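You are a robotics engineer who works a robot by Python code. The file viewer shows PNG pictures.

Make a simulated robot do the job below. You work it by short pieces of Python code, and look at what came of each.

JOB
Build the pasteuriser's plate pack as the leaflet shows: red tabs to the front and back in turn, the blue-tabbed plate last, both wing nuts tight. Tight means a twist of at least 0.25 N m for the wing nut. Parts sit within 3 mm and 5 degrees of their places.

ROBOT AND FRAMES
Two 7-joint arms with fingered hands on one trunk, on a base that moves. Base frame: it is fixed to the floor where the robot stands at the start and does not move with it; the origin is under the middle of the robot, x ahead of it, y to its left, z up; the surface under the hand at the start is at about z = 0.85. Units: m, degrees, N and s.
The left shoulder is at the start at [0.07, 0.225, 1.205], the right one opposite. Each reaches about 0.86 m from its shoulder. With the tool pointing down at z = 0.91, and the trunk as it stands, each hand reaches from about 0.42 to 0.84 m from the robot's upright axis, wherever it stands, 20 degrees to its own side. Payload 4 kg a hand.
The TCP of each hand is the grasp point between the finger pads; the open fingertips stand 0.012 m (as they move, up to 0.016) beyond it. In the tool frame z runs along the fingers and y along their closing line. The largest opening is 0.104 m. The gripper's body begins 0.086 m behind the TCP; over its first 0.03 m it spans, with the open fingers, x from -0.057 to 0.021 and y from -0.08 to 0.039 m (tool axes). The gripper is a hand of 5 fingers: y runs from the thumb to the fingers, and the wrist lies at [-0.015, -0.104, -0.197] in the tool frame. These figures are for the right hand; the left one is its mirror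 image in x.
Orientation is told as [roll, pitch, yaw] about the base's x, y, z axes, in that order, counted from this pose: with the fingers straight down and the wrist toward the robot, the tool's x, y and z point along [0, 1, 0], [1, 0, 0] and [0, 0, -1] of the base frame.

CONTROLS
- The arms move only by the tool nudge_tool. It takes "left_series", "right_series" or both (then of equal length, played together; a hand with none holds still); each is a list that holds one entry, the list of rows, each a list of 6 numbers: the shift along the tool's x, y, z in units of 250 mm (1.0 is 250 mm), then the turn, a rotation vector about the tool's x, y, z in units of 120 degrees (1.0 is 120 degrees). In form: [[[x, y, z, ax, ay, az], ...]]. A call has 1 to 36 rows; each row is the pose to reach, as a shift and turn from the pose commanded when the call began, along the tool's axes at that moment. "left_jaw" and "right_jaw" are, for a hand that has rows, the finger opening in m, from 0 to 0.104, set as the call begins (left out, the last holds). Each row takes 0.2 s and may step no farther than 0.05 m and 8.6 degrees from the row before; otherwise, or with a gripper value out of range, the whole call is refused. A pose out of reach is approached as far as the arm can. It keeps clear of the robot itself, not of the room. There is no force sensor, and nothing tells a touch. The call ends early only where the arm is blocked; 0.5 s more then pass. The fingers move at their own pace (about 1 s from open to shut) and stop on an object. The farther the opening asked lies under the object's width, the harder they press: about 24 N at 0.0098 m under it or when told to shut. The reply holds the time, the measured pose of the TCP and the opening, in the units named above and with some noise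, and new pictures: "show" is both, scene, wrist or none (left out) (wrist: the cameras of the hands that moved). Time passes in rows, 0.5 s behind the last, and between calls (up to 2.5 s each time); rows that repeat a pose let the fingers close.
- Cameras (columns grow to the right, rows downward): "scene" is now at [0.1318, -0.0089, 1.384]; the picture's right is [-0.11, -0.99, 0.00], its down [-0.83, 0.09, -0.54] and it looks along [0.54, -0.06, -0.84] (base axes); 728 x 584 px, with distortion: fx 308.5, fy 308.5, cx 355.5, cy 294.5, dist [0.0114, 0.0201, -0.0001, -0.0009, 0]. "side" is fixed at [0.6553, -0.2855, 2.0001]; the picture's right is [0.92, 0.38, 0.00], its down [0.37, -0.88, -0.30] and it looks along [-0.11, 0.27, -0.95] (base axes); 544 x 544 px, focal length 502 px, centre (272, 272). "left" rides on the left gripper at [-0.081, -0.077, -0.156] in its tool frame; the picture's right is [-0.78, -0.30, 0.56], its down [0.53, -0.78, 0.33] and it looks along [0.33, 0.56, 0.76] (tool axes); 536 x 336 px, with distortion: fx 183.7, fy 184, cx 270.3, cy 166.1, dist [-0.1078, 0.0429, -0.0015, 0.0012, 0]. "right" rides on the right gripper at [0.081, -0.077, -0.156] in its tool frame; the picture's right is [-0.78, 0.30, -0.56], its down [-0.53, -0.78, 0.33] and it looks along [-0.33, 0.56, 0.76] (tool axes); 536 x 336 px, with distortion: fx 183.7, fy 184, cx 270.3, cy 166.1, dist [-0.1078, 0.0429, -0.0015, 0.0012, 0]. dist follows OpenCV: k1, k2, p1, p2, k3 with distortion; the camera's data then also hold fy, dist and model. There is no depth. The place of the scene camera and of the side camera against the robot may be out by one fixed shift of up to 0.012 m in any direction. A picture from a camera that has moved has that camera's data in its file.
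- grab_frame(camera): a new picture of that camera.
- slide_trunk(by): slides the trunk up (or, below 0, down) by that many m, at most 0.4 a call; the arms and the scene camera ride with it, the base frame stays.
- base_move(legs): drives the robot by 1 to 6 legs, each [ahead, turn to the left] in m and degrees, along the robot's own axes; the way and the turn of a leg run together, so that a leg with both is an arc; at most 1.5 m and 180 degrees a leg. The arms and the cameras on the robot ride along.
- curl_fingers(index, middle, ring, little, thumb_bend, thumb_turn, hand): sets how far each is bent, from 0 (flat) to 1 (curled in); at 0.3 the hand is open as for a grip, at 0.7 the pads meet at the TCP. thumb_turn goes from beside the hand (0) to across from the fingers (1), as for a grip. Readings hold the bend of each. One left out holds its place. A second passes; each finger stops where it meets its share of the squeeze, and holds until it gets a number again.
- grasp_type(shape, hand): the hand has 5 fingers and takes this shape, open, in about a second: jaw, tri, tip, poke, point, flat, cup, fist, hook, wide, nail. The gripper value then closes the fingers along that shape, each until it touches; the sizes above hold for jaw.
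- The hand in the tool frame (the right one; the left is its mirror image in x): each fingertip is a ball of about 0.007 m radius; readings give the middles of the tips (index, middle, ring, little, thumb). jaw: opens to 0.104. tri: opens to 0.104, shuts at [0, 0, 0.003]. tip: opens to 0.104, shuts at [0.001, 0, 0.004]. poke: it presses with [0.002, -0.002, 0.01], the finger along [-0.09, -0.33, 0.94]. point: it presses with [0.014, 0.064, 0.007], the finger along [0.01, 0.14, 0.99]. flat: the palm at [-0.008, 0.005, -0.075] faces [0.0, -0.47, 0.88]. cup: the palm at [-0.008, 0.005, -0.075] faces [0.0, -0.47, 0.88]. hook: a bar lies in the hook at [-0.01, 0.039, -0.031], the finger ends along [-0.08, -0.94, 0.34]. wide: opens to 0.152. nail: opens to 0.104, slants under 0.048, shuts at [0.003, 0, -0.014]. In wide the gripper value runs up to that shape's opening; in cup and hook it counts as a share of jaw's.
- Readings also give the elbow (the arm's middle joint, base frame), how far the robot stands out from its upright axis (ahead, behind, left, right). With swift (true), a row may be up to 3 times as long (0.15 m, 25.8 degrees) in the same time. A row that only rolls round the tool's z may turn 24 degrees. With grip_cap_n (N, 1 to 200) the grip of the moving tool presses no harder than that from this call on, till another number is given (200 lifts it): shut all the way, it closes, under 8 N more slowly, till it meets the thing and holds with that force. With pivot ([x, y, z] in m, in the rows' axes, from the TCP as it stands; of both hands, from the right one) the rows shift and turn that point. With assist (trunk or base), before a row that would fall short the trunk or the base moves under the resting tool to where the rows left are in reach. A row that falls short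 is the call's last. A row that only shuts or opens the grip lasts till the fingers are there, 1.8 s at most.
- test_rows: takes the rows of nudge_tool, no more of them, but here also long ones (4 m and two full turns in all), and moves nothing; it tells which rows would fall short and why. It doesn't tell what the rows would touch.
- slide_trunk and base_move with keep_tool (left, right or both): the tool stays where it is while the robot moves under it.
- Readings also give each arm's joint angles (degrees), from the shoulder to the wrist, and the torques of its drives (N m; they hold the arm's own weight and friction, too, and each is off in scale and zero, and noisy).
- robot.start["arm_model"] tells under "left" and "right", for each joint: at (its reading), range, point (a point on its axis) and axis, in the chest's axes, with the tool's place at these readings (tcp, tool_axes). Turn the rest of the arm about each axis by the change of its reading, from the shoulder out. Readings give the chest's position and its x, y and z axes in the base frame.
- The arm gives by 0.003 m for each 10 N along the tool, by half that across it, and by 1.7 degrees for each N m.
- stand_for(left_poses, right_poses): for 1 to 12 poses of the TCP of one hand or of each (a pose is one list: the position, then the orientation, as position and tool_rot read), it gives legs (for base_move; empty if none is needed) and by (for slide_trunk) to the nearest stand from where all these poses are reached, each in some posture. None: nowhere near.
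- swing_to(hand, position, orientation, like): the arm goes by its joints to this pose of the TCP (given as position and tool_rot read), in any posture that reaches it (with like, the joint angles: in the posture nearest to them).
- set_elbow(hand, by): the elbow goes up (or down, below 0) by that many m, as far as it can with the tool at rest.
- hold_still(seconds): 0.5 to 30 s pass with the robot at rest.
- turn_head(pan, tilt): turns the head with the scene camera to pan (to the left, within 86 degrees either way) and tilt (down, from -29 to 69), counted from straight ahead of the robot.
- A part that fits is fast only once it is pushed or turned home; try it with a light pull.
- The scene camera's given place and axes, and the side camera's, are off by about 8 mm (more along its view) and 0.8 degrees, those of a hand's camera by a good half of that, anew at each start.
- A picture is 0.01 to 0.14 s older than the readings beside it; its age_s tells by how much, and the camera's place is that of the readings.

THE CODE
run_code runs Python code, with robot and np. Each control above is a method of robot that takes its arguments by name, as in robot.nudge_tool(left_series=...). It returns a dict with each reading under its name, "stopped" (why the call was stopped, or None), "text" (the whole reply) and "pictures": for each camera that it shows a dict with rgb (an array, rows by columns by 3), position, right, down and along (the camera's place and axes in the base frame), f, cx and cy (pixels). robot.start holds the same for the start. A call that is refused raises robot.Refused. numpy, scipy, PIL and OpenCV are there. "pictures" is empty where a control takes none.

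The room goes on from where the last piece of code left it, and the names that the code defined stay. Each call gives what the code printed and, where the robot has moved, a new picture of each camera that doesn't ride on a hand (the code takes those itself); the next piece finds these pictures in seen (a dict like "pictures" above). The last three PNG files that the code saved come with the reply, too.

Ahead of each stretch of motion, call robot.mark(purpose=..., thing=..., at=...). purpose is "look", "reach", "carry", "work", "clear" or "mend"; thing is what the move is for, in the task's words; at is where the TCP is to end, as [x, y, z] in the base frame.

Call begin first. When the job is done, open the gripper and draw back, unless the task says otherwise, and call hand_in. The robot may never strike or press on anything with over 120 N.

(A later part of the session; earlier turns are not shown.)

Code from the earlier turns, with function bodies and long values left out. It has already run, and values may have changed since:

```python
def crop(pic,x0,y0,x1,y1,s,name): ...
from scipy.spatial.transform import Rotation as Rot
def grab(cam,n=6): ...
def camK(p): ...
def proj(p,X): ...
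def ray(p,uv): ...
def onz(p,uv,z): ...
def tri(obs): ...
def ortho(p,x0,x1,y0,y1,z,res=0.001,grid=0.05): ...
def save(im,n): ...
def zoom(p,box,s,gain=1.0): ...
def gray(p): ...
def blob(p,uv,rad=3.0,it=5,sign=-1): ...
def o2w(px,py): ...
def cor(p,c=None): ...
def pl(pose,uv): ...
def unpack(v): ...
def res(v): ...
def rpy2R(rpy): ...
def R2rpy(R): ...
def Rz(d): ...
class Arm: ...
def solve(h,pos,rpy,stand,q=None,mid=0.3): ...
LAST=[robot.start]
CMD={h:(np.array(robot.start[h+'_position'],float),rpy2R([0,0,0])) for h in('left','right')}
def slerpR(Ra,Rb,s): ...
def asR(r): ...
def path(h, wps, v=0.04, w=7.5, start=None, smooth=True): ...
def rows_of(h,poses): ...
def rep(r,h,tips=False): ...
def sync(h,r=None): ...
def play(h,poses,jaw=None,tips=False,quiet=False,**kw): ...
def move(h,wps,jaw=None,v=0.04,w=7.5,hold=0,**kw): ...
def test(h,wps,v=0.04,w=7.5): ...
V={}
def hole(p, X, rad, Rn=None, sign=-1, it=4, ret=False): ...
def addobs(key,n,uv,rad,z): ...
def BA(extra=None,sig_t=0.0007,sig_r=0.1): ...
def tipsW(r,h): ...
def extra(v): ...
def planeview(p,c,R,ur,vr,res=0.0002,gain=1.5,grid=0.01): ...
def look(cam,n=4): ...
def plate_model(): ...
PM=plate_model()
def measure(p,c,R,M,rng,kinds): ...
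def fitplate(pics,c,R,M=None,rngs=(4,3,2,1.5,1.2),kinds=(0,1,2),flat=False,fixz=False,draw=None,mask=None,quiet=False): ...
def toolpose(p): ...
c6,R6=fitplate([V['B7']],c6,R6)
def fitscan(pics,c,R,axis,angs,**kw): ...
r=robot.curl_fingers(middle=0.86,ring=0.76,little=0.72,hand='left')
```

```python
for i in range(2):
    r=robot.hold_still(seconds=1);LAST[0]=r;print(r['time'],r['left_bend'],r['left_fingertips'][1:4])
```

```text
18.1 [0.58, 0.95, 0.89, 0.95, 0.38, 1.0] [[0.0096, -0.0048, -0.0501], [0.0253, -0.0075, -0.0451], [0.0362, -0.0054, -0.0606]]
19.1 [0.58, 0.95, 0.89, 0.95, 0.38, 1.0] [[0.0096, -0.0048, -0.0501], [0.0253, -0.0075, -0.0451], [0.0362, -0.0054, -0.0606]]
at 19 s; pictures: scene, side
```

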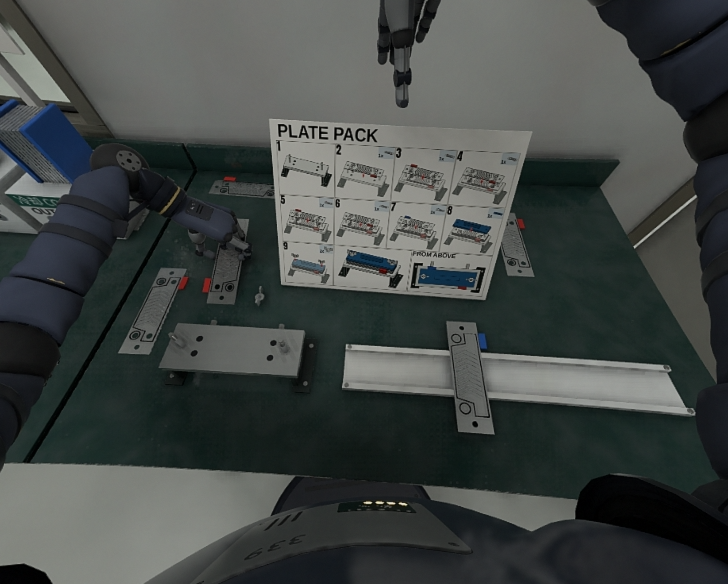

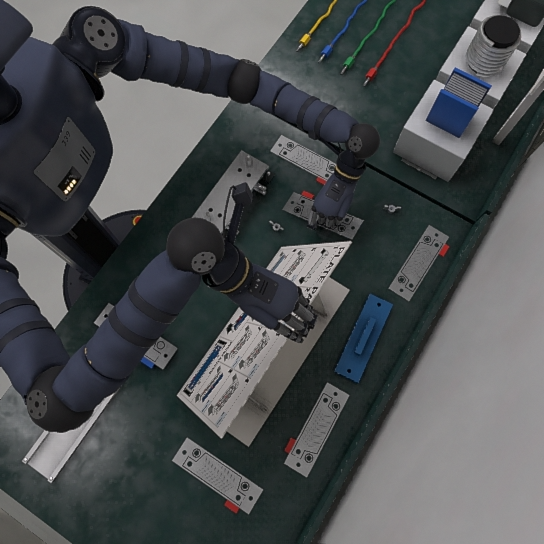

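```python
r=play('left',[CMD['left']],grip_cap_n=200,tips=True)
r=robot.curl_fingers(middle=0.86,ring=0.76,little=0.72,hand='left');LAST[0]=r;rep(r,'left',True)
V['B8']=look('left');V['B8s']=look('scene')
save(zoom(V['B8'],(180,110,400,280),6,1.6),'a.png')
c8,R8=fitscan([V['B8']],c6,R6,R6[:,1],range(-30,10,1))
```

```text
t 19.8 left pos [0.5812 0.2085 0.8774] rot [-0.1, -0.1, -99.0] gap 0.0478 err mm [0.  1.9 2.4] deg [-0.1  0.1 -0.1] stopped None
   q [51.7, 29.0, -36.6, 64.0, 83.0, -94.1, -79.3] elbow [0.3123, 0.3735, 1.0375] chest [0.0006, 0.0001, 1.2045] tq [17.47, 1.78, 4.03, 3.37, 0.76, 0.21, 0.01]
   bend [0.58, 0.93, 0.87, 0.89, 0.38, 1.0] tips [[-0.001, 0.031, -0.0104], [0.01, -0.0098, -0.0449], [0.0253, -0.0091, -0.039], [0.0359, -0.0058, -0.0517], [-0.0005, -0.0318, -0.0104]]
t 20.7 left pos [0.5812 0.2084 0.8774] rot [-0.1, -0.1, -99.0] gap 0.0478 err mm [0.  1.8 2.4] deg [-0.1  0.1 -0.1] stopped None
   q [51.7, 29.0, -36.6, 64.0, 83.0, -94.1, -79.3] elbow [0.3123, 0.3735, 1.0375] chest [0.0006, 0.0001, 1.2045] tq [17.64, 2.31, 4.1, 3.44, 0.72, 0.28, 0.0]
   bend [0.58, 0.87, 0.82, 0.85, 0.38, 1.0] tips [[-0.001, 0.031, -0.0104], [0.0092, -0.0128, -0.0335], [0.0255, -0.011, -0.0262], [0.0348, -0.0089, -0.0405], [-0.0005, -0.0318, -0.0104]]
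fit n [163] med px 0.10 c [0.5813 0.2067 0.8737] heading 171.03 u-slope -15.54 v-slope -0.00
at 21 s; pictures: scene, side, a.png
```

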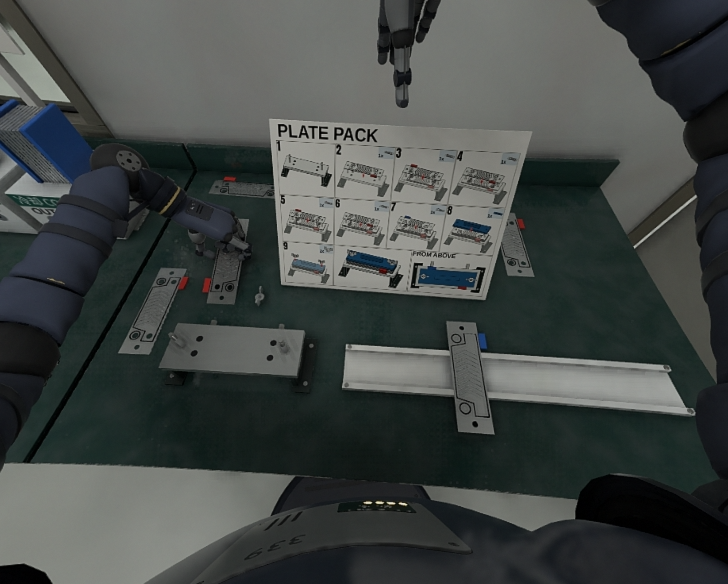

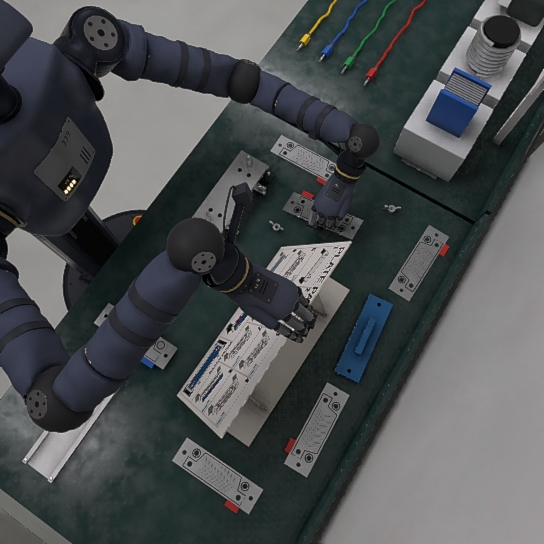

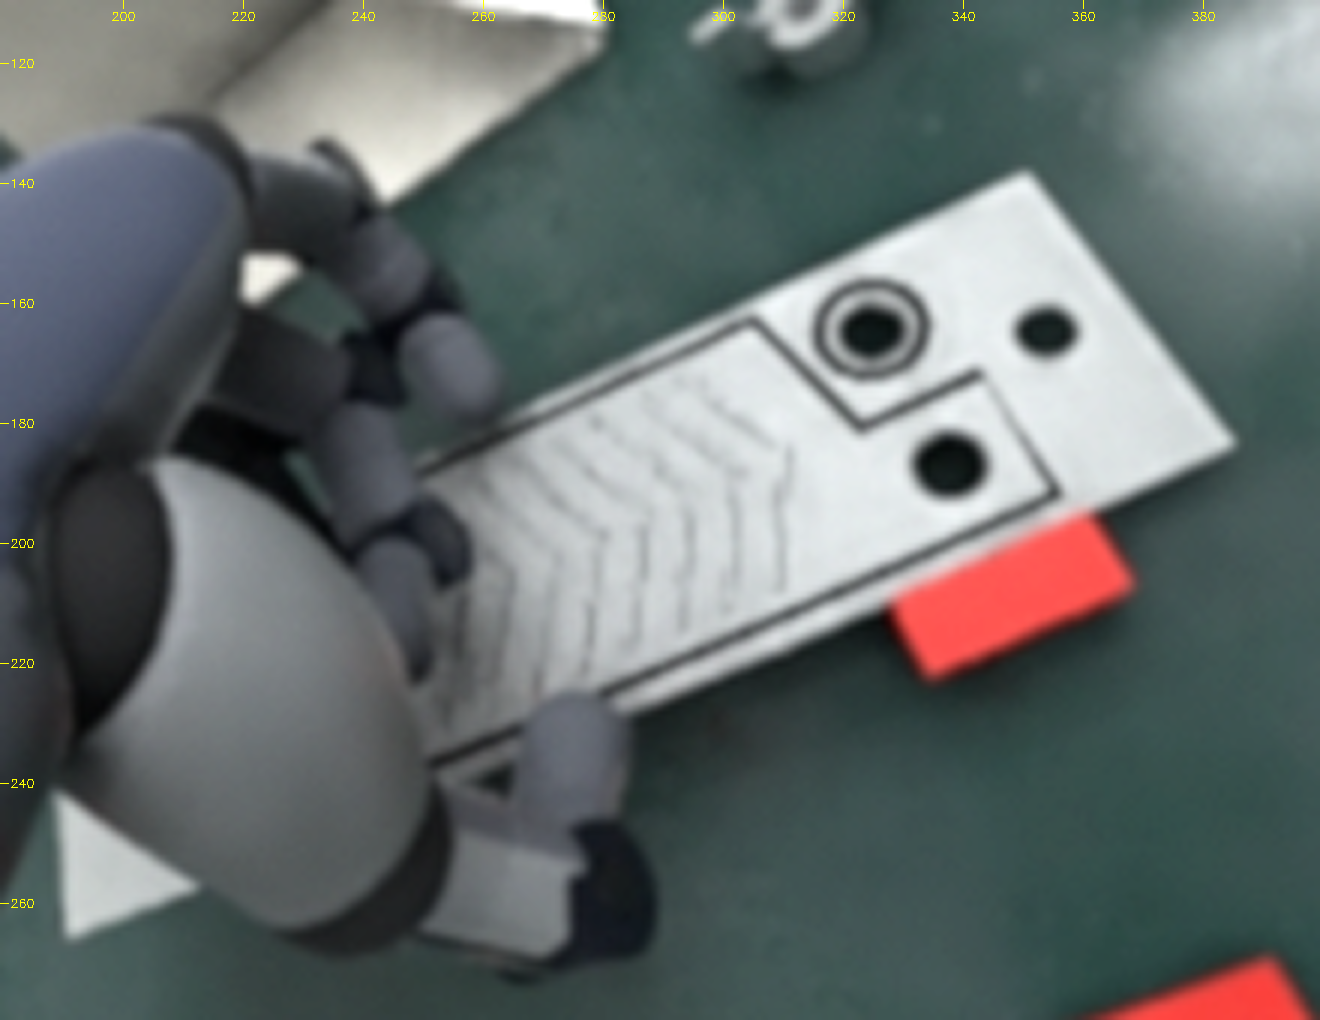

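```python
r=robot.hold_still(seconds=2);LAST[0]=r;print(r['time'],r['left_bend'],r['left_fingertips'])
V['B8']=look('left');V['B8s']=look('scene')
save(zoom(V['B8'],(180,110,400,280),6,1.6),'a.png')
c8,R8=fitscan([V['B8']],c6,R6,R6[:,1],range(-30,10,1))
```

```text
22.7 [0.58, 0.87, 0.81, 0.84, 0.38, 1.0] [[-0.001, 0.031, -0.0104], [0.0091, -0.014, -0.0321], [0.025, -0.01, -0.0262], [0.0351, -0.0085, -0.0403], [-0.0005, -0.0318, -0.0104]]
fit n [161] med px 0.10 c [0.5813 0.2067 0.8737] heading 171.02 u-slope -15.53 v-slope -0.06
at 23 s; pictures: scene, side, a.png
```

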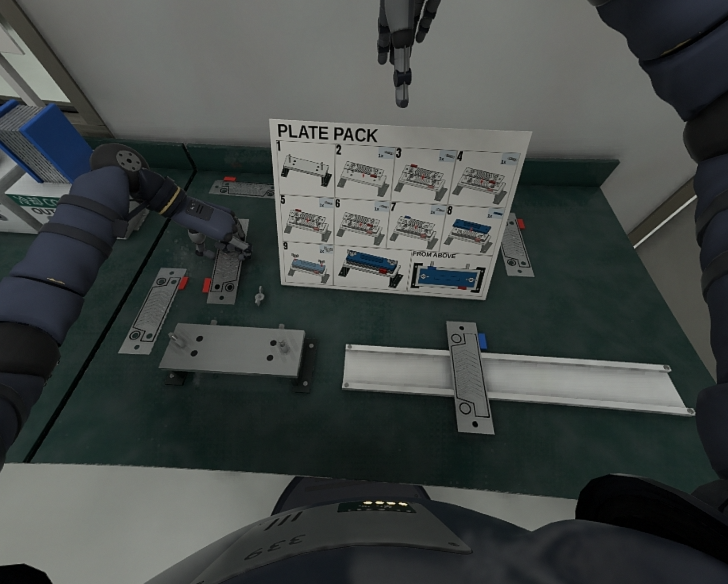

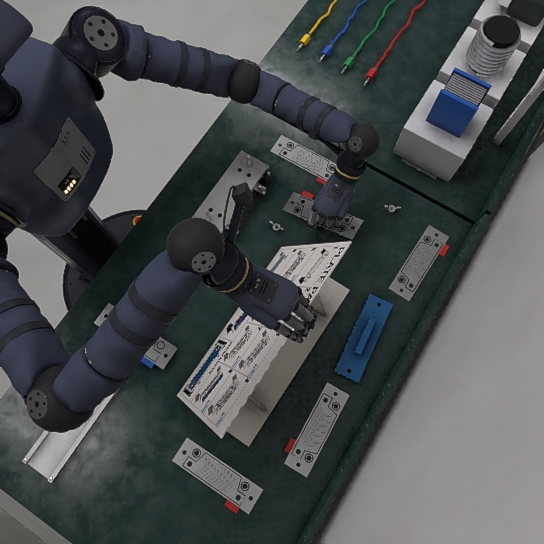

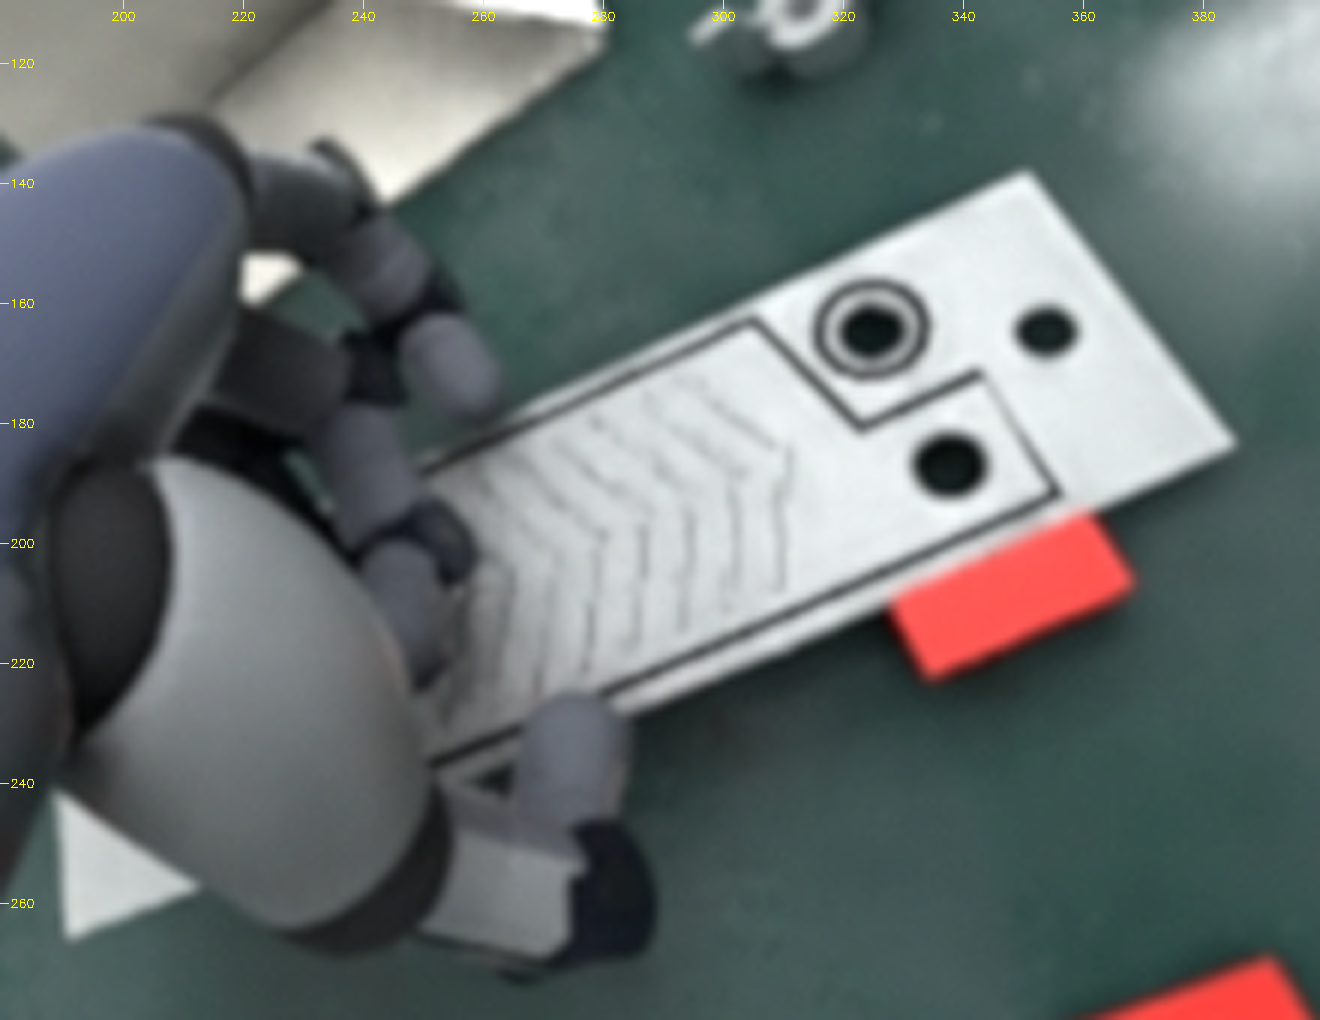

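```python
r=play('left',[CMD['left']]*4,tips=True)
V['B8']=look('left');V['B8s']=look('scene')
save(zoom(V['B8'],(180,110,400,280),6,1.6),'a.png')
c8,R8=fitscan([V['B8']],c6,R6,R6[:,1],range(-30,10,1))
```

```text
t 23.6 left pos [0.5812 0.2085 0.8774] rot [-0.1, -0.1, -99.0] gap 0.0478 err mm [0.  1.9 2.4] deg [-0.1  0.1 -0.1] stopped None
   q [51.7, 29.0, -36.6, 64.0, 83.0, -94.1, -79.3] elbow [0.3123, 0.3735, 1.0375] chest [0.0006, 0.0001, 1.2045] tq [17.67, 2.11, 3.61, 3.44, 0.73, 0.25, -0.03]
   bend [0.58, 0.87, 0.81, 0.84, 0.38, 1.0] tips [[-0.001, 0.031, -0.0104], [0.0091, -0.014, -0.0321], [0.025, -0.01, -0.0262], [0.0351, -0.0085, -0.0403], [-0.0005, -0.0318, -0.0104]]
fit n [159] med px 0.10 c [0.5814 0.2067 0.8737] heading 171.03 u-slope -15.53 v-slope -0.04
at 24 s; pictures: scene, side, a.png
```

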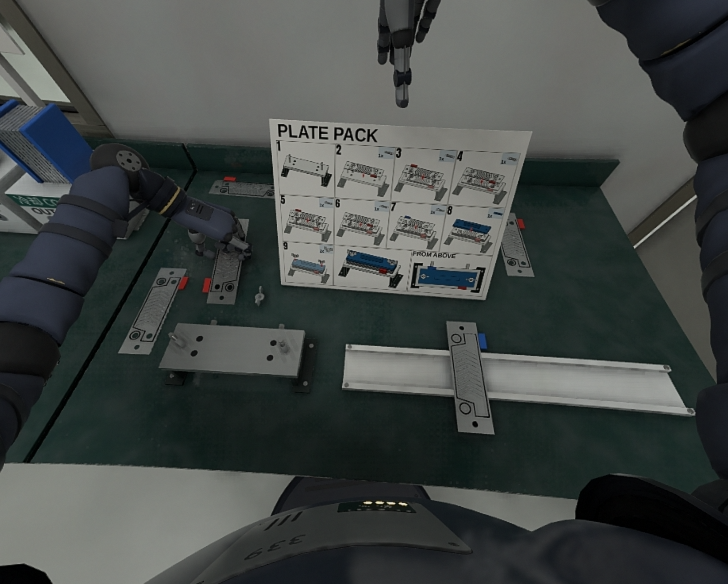

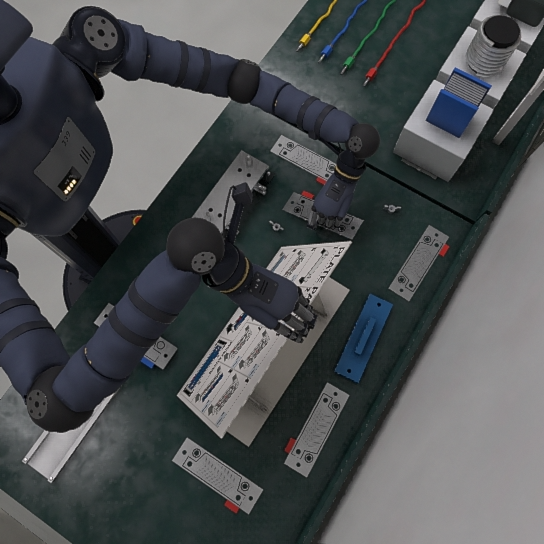

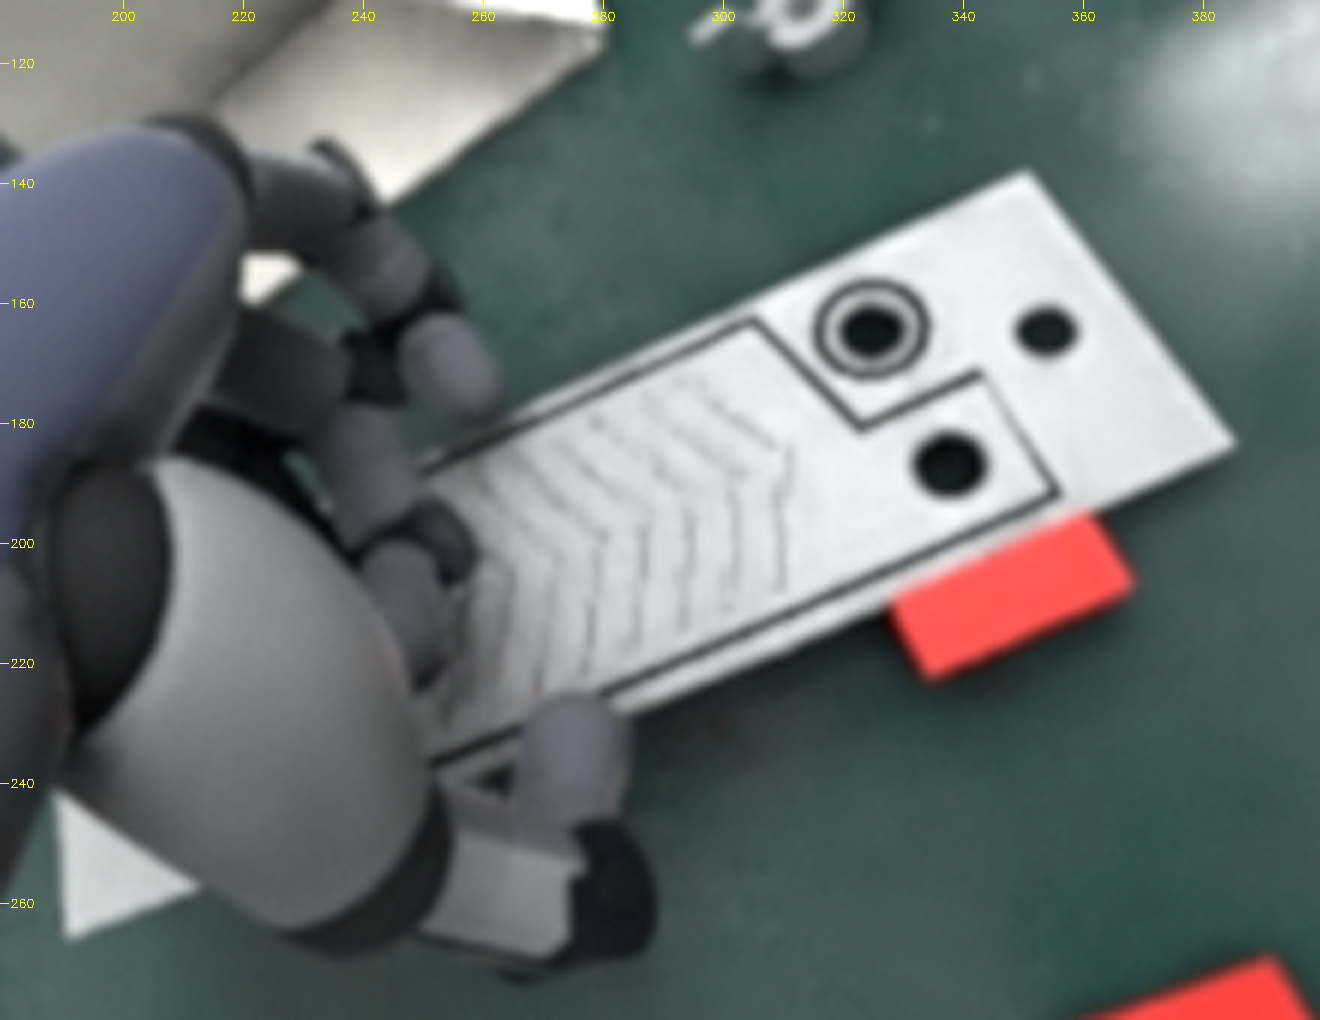

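```python
r=robot.curl_fingers(ring=0.745,little=0.70,hand='left');LAST[0]=r;print(r['time'],r['left_bend'],r['left_fingertips'])
V['B8']=look('left');V['B8s']=look('scene')
save(zoom(V['B8'],(180,110,400,280),6,1.6),'a.png')
c8,R8=fitscan([V['B8']],c6,R6,R6[:,1],range(-30,10,1))
```

```text
24.5 [0.58, 0.86, 0.77, 0.81, 0.38, 1.0] [[-0.001, 0.031, -0.0104], [0.0094, -0.014, -0.0298], [0.0271, -0.0058, -0.0135], [0.0358, -0.0065, -0.0326], [-0.0005, -0.0318, -0.0104]]
fit n [160] med px 0.10 c [0.5811 0.2068 0.8742] heading 170.96 u-slope -8.64 v-slope 0.01
at 25 s; pictures: scene, side, a.png
```

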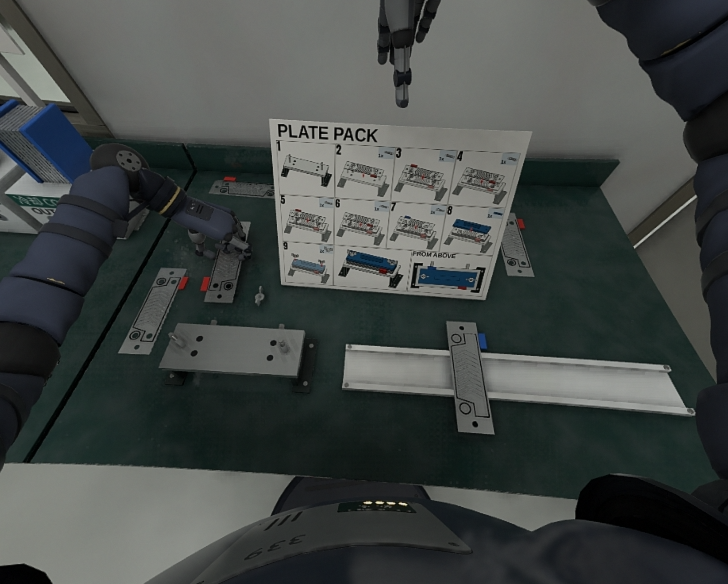

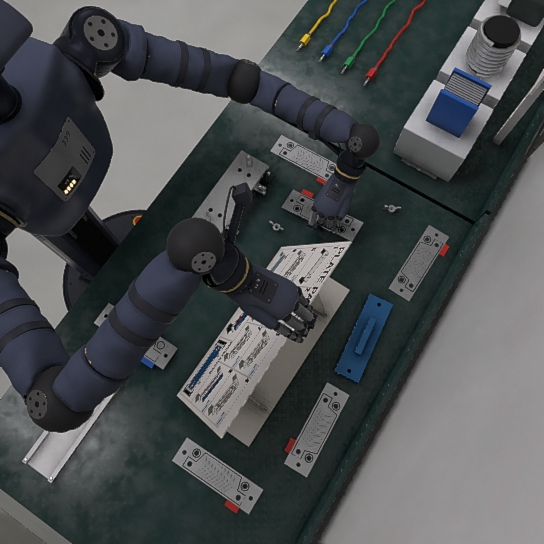

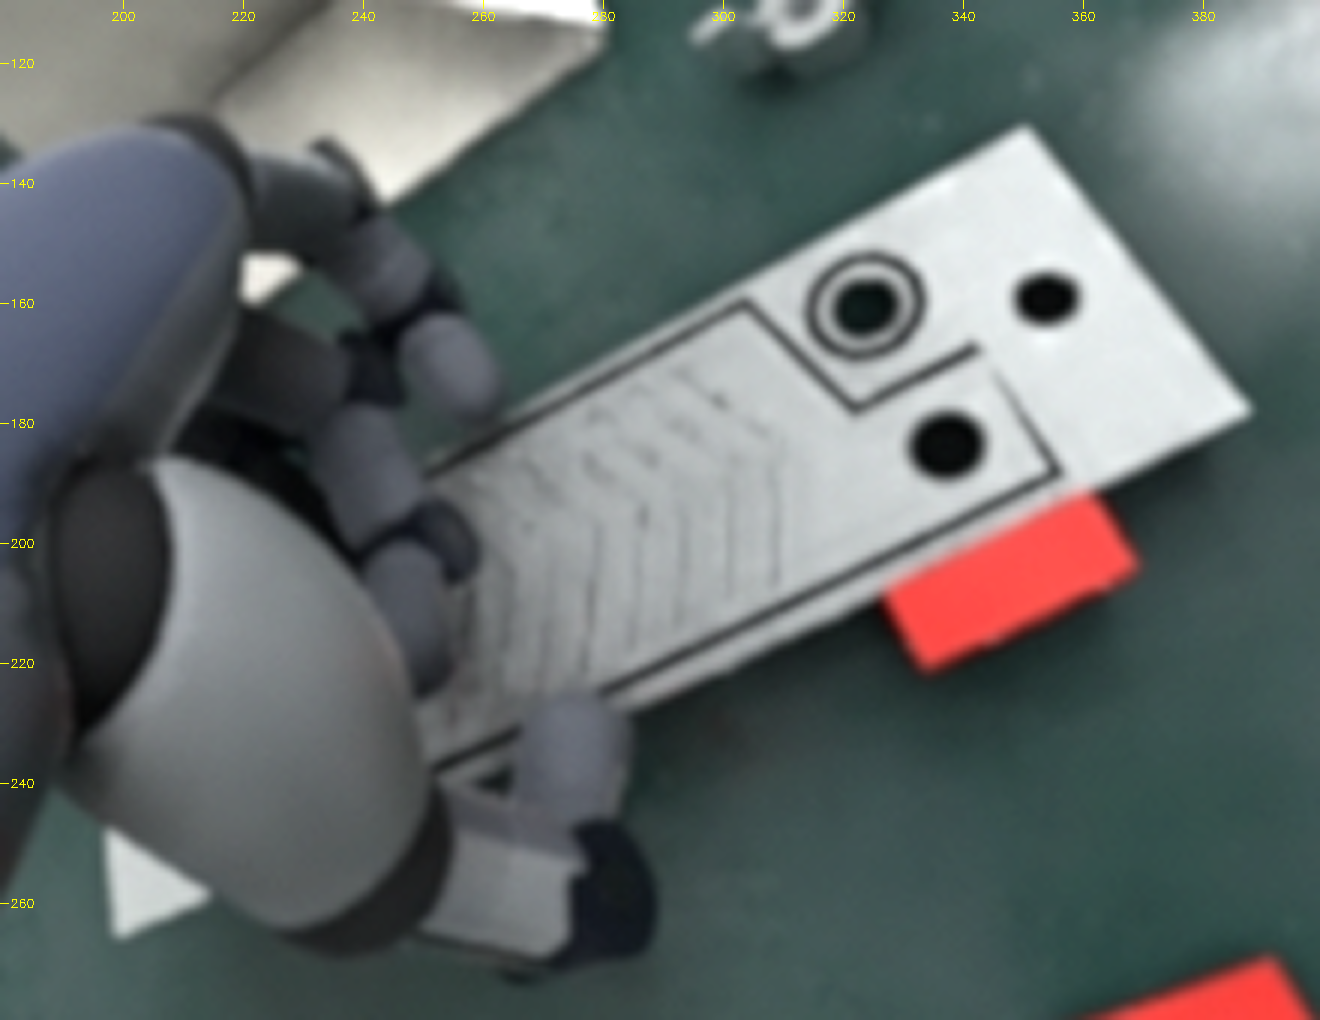

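```python
r=robot.curl_fingers(ring=0.752,hand='left');LAST[0]=r;print(r['time'],r['left_bend'],r['left_fingertips'])
V['B8']=look('left');V['B8s']=look('scene')
c8,R8=fitscan([V['B8']],c8,R8,R8[:,1],range(-20,10,1))
def inhand(p,c,R):
    pt,Rt=toolpose(p);return Rt.T@(c-pt),Rt.T@R
G=inhand(V['B8'],c8,R8);print(G[0].round(4),G[1].round(3))
```

```text
25.8 [0.63, 0.86, 0.75, 0.75, 0.43, 1.0] [[-0.0008, 0.0264, -0.0104], [0.0094, -0.014, -0.0298], [0.0263, -0.0034, -0.0086], [0.0386, 0.0012, -0.02], [-0.0004, -0.0284, -0.0118]]
fit n [164] med px 0.10 c [0.5807 0.2026 0.8484] heading 170.30 u-slope -0.44 v-slope 0.17
[-0.0001  0.0043  0.0262] [[-1.    -0.011 -0.007]
 [-0.011  1.     0.001]
 [ 0.007  0.001 -1.   ]]
at 26 s; pictures: scene, side
```

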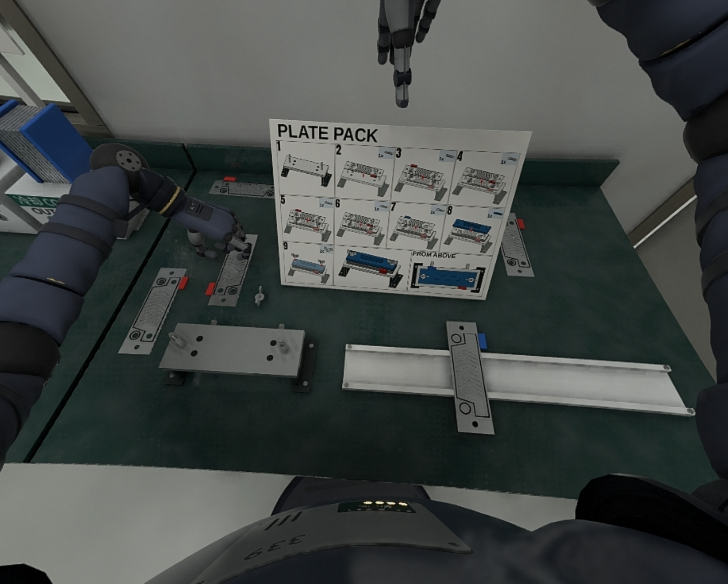

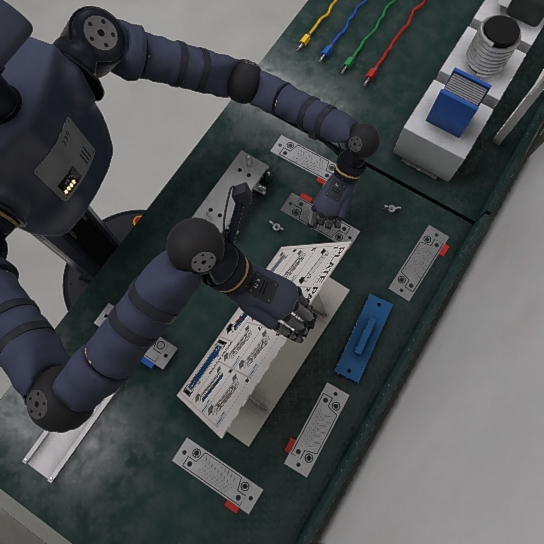

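```python
robot.mark(purpose='mend',thing='first red-tabbed plate, slipped onto the bench',at=[0.577,0.203,0.848])
tgt=c8+0.004*R8[:,0];yaw=170.3-270
r=move('left',[((tgt[0],tgt[1]-0.0003,0.862),(0,0,yaw),0.005),((tgt[0],tgt[1]-0.0003,0.8465),None,0.005)],jaw=0.059,tips=True);print(r['left_shape'])
V['B9']=look('left');c9,R9=fitplate([V['B9']],c8,R8);print(inhand(V['B9'],c9,R9)[0].round(4),toolpose(V['B9'])[0])
save(zoom(V['B9'],(180,110,400,280),6,1.6),'a.png')
```

```text
t 27.7 left pos [0.576  0.2026 0.8527] rot [0.2, 0.0, -99.7] gap 0.0588 err mm [-0.8 -0.3  6.2] deg [-0.  -0.2 -0. ] stopped None
   q [49.8, 28.2, -37.2, 63.0, 81.9, -92.1, -81.5] elbow [0.3062, 0.3713, 1.0274] chest [-0.0018, 0.0001, 1.2059] tq [12.95, 1.92, 1.56, 2.38, 0.26, 0.45, -0.1]
   bend [0.52, 0.93, 0.95, 0.96, 0.38, 1.0] tips [[-0.0004, 0.0365, -0.0061], [0.009, -0.0034, -0.0467], [0.0251, -0.0067, -0.0548], [0.0361, -0.0085, -0.0622], [-0.001, -0.0376, -0.0071]]
nail
fit n [169] med px 0.10 c [0.5799 0.2027 0.8489] heading 170.39 u-slope -0.25 v-slope 0.60
[ 0.0033 -0.0001  0.0027] [0.57659155 0.20321635 0.85161761]
at 28 s; pictures: scene, side, a.png
```

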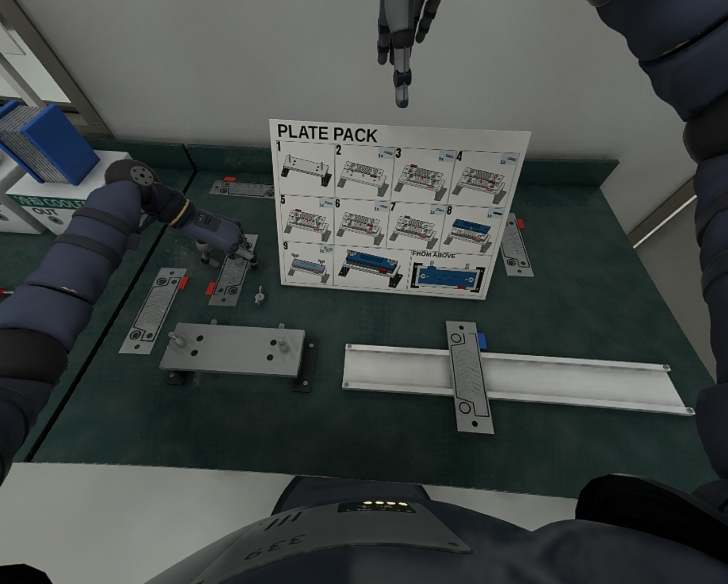

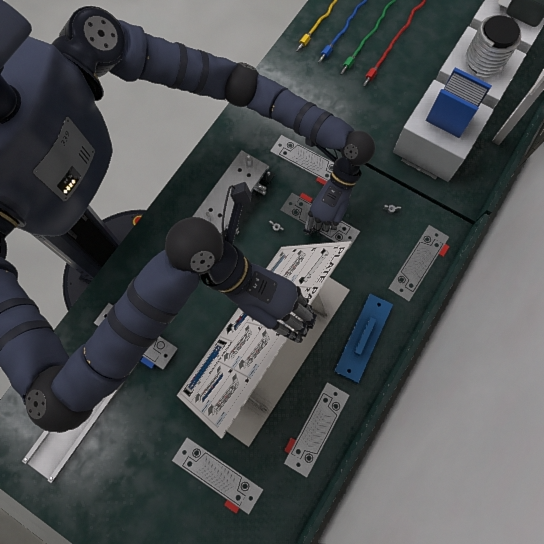

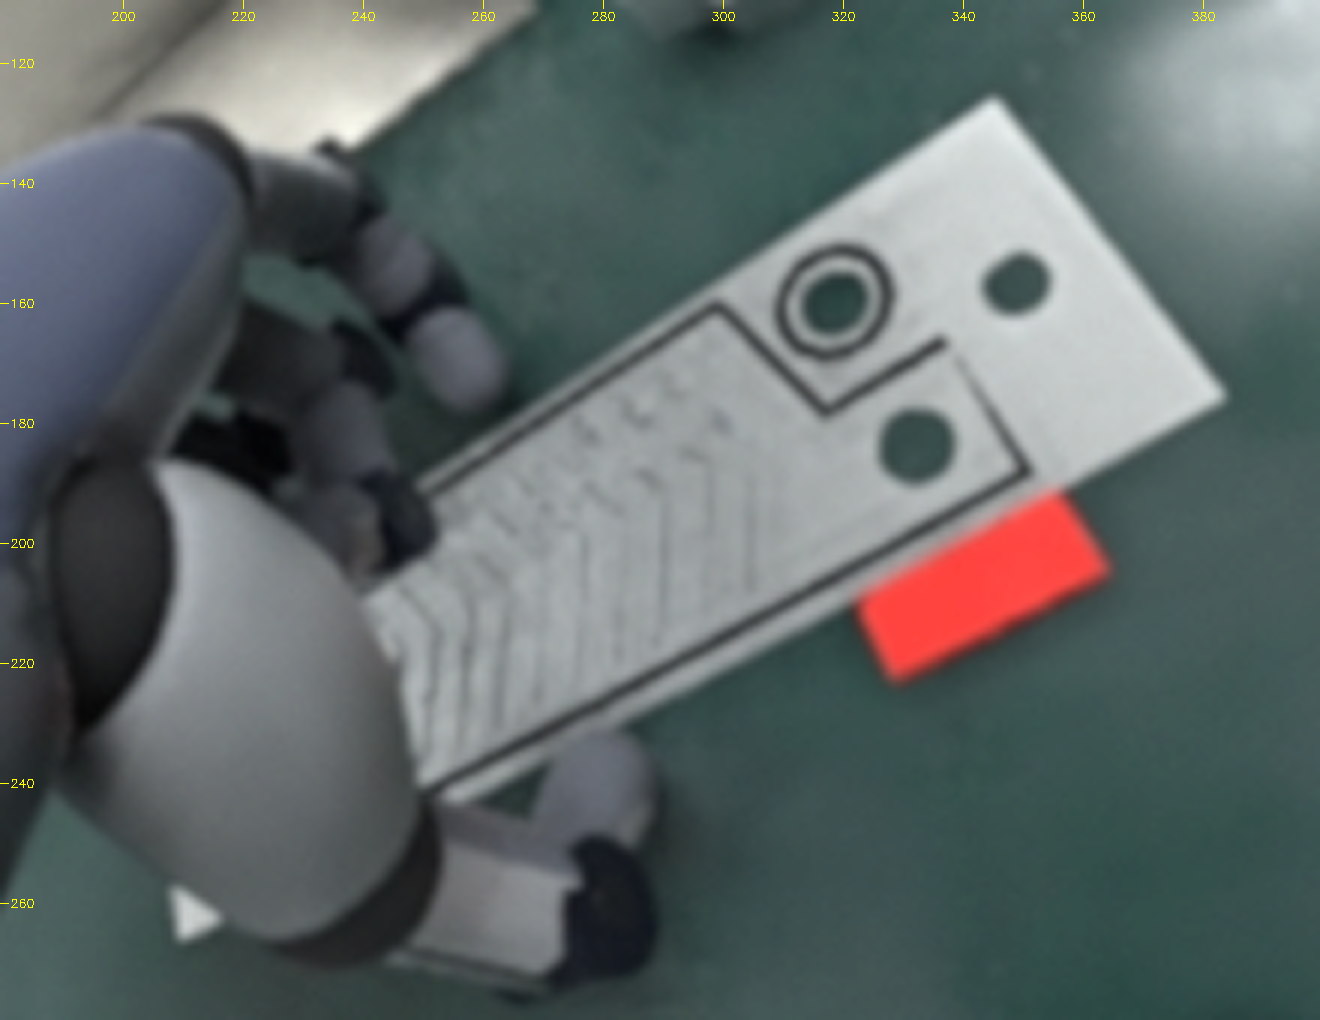

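```python
r=move('left',[((tgt[0],tgt[1]-0.0003,0.843),None,0.002)],jaw=0.0,hold=3,tips=True,grip_cap_n=200)
V['B9']=look('left');c9,R9=fitplate([V['B9']],c8,R8);print(inhand(V['B9'],c9,R9)[0].round(4),toolpose(V['B9'])[0])
save(zoom(V['B9'],(180,110,400,280),6,1.6),'a.png')
V['B9s']=look('scene');save(zoom(V['B9s'],(180,210,280,315),10,1.6),'b.png')
```

```text
t 29.2 left pos [0.5755 0.2025 0.8458] rot [0.1, -0.1, -99.5] gap 0.0495 err mm [-1.3 -0.4  2.8] deg [-0.1 -0.1  0.2] stopped None
   q [49.3, 28.1, -37.2, 62.5, 82.0, -91.7, -82.1] elbow [0.3055, 0.3699, 1.0258] chest [0.0003, 0.0006, 1.2061] tq [15.74, 1.64, 2.84, 2.89, 0.5, 0.13, -0.03]
   bend [0.58, 0.96, 0.98, 0.99, 0.38, 1.0] tips [[-0.0017, 0.0316, -0.0132], [0.0093, -0.0031, -0.0515], [0.0254, -0.0057, -0.06], [0.0374, -0.0067, -0.0656], [-0.0006, -0.0314, -0.0131]]
fit n [164] med px 0.10 c [0.5791 0.2014 0.849 ] heading 170.75 u-slope -0.36 v-slope 0.49
[ 0.0034  0.0006 -0.004 ] [0.57585611 0.20247335 0.84504352]
at 29 s; pictures: scene, side, a.png, b.png
```

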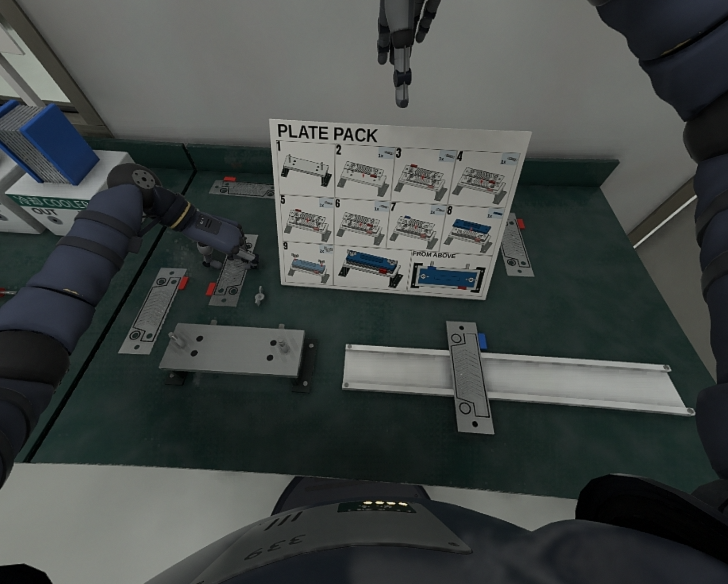

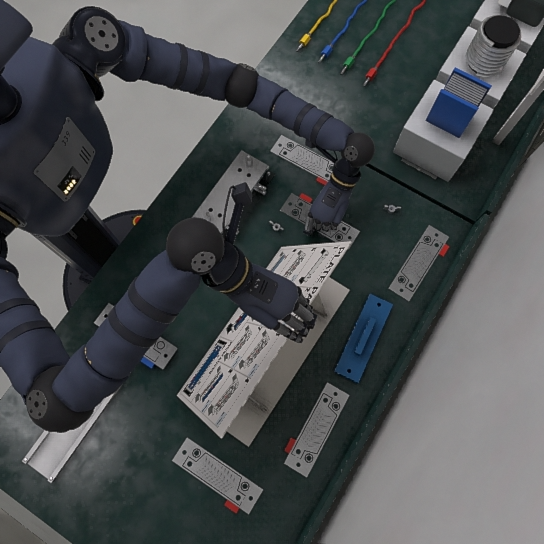

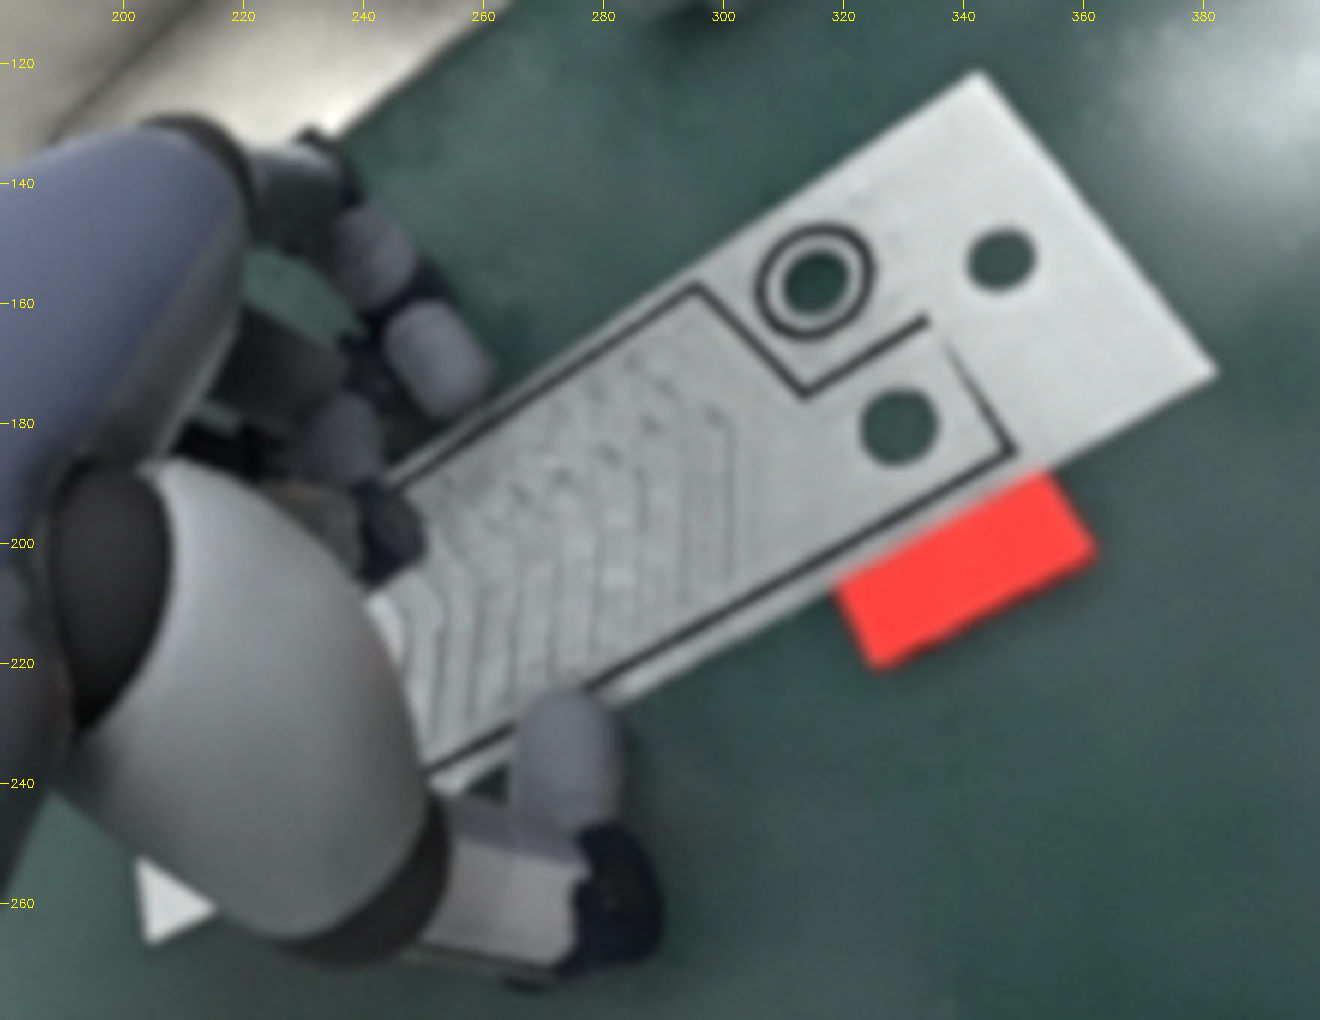

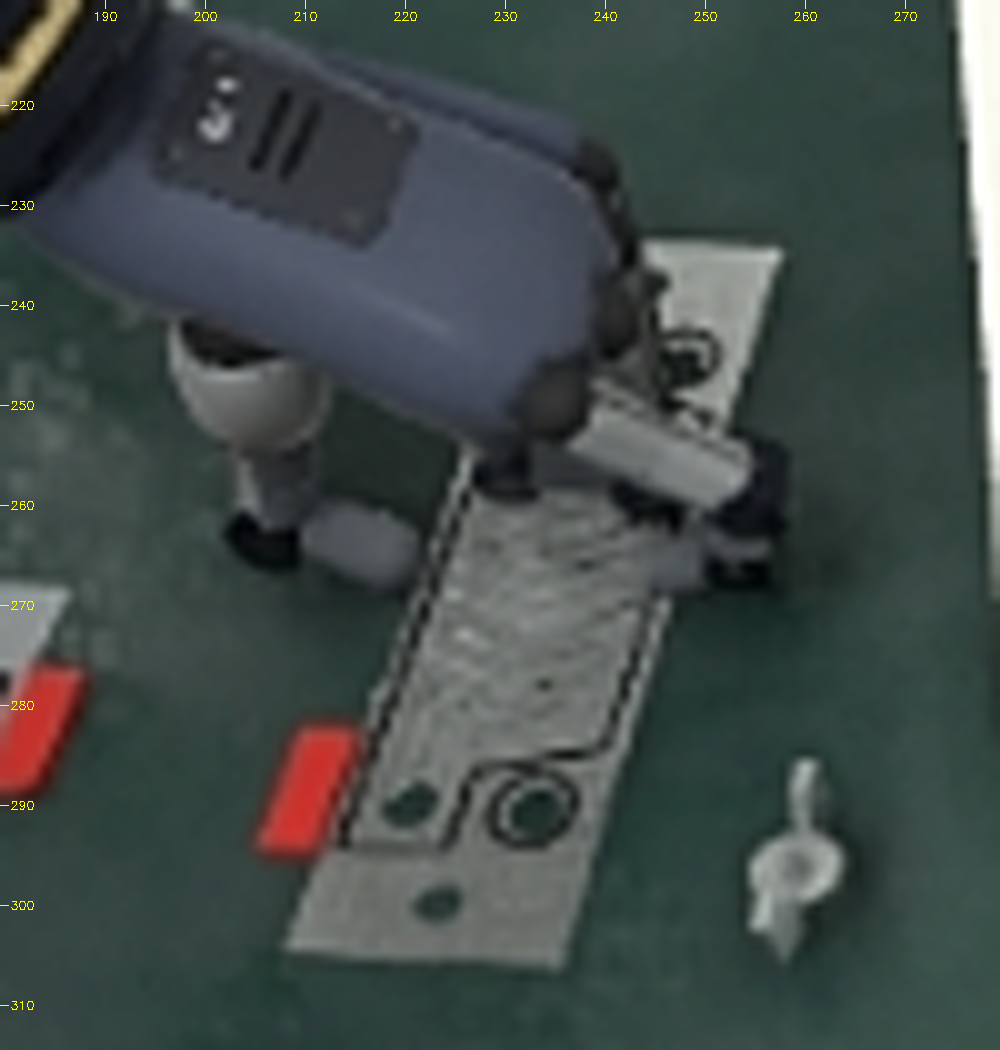

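```python
robot.mark(purpose='carry',thing='first red-tabbed plate',at=[0.36,0.163,0.92])
r=move('left',[((tgt[0],tgt[1]-0.0003,0.861),None,0.006)],tips=True)
V['B10']=look('left');c10,R10=fitscan([V['B10']],c9+[0,0,0.016],R9,R9[:,1],range(-12,13,1));print(inhand(V['B10'],c10,R10)[0].round(4),toolpose(V['B10'])[0])
save(zoom(V['B10'],(180,110,400,280),6,1.6),'a.png')
```

```text
t 30.3 left pos [0.5777 0.2035 0.8631] rot [0.0, 0.0, -99.5] gap 0.0497 err mm [0.9 0.6 2.1] deg [0.  0.  0.2] stopped None
   q [50.2, 28.6, -36.7, 64.2, 82.4, -93.1, -80.2] elbow [0.3084, 0.373, 1.0294] chest [0.0007, 0.0007, 1.2061] tq [17.92, 2.35, 4.32, 3.63, 0.78, 0.11, 0.01]
   bend [0.59, 0.99, 1.0, 1.0, 0.39, 1.0] tips [[-0.0017, 0.0316, -0.0132], [0.008, -0.0028, -0.0552], [0.0256, -0.0053, -0.0629], [0.0368, -0.0054, -0.0682], [-0.0006, -0.0314, -0.0131]]
fit n [164] med px 0.10 c [0.5798 0.2028 0.8654] heading 171.38 u-slope -3.17 v-slope 1.26
[ 0.0032  0.0002 -0.0036] [0.5767014  0.20348233 0.86184085]
at 30 s; pictures: scene, side, a.png
```

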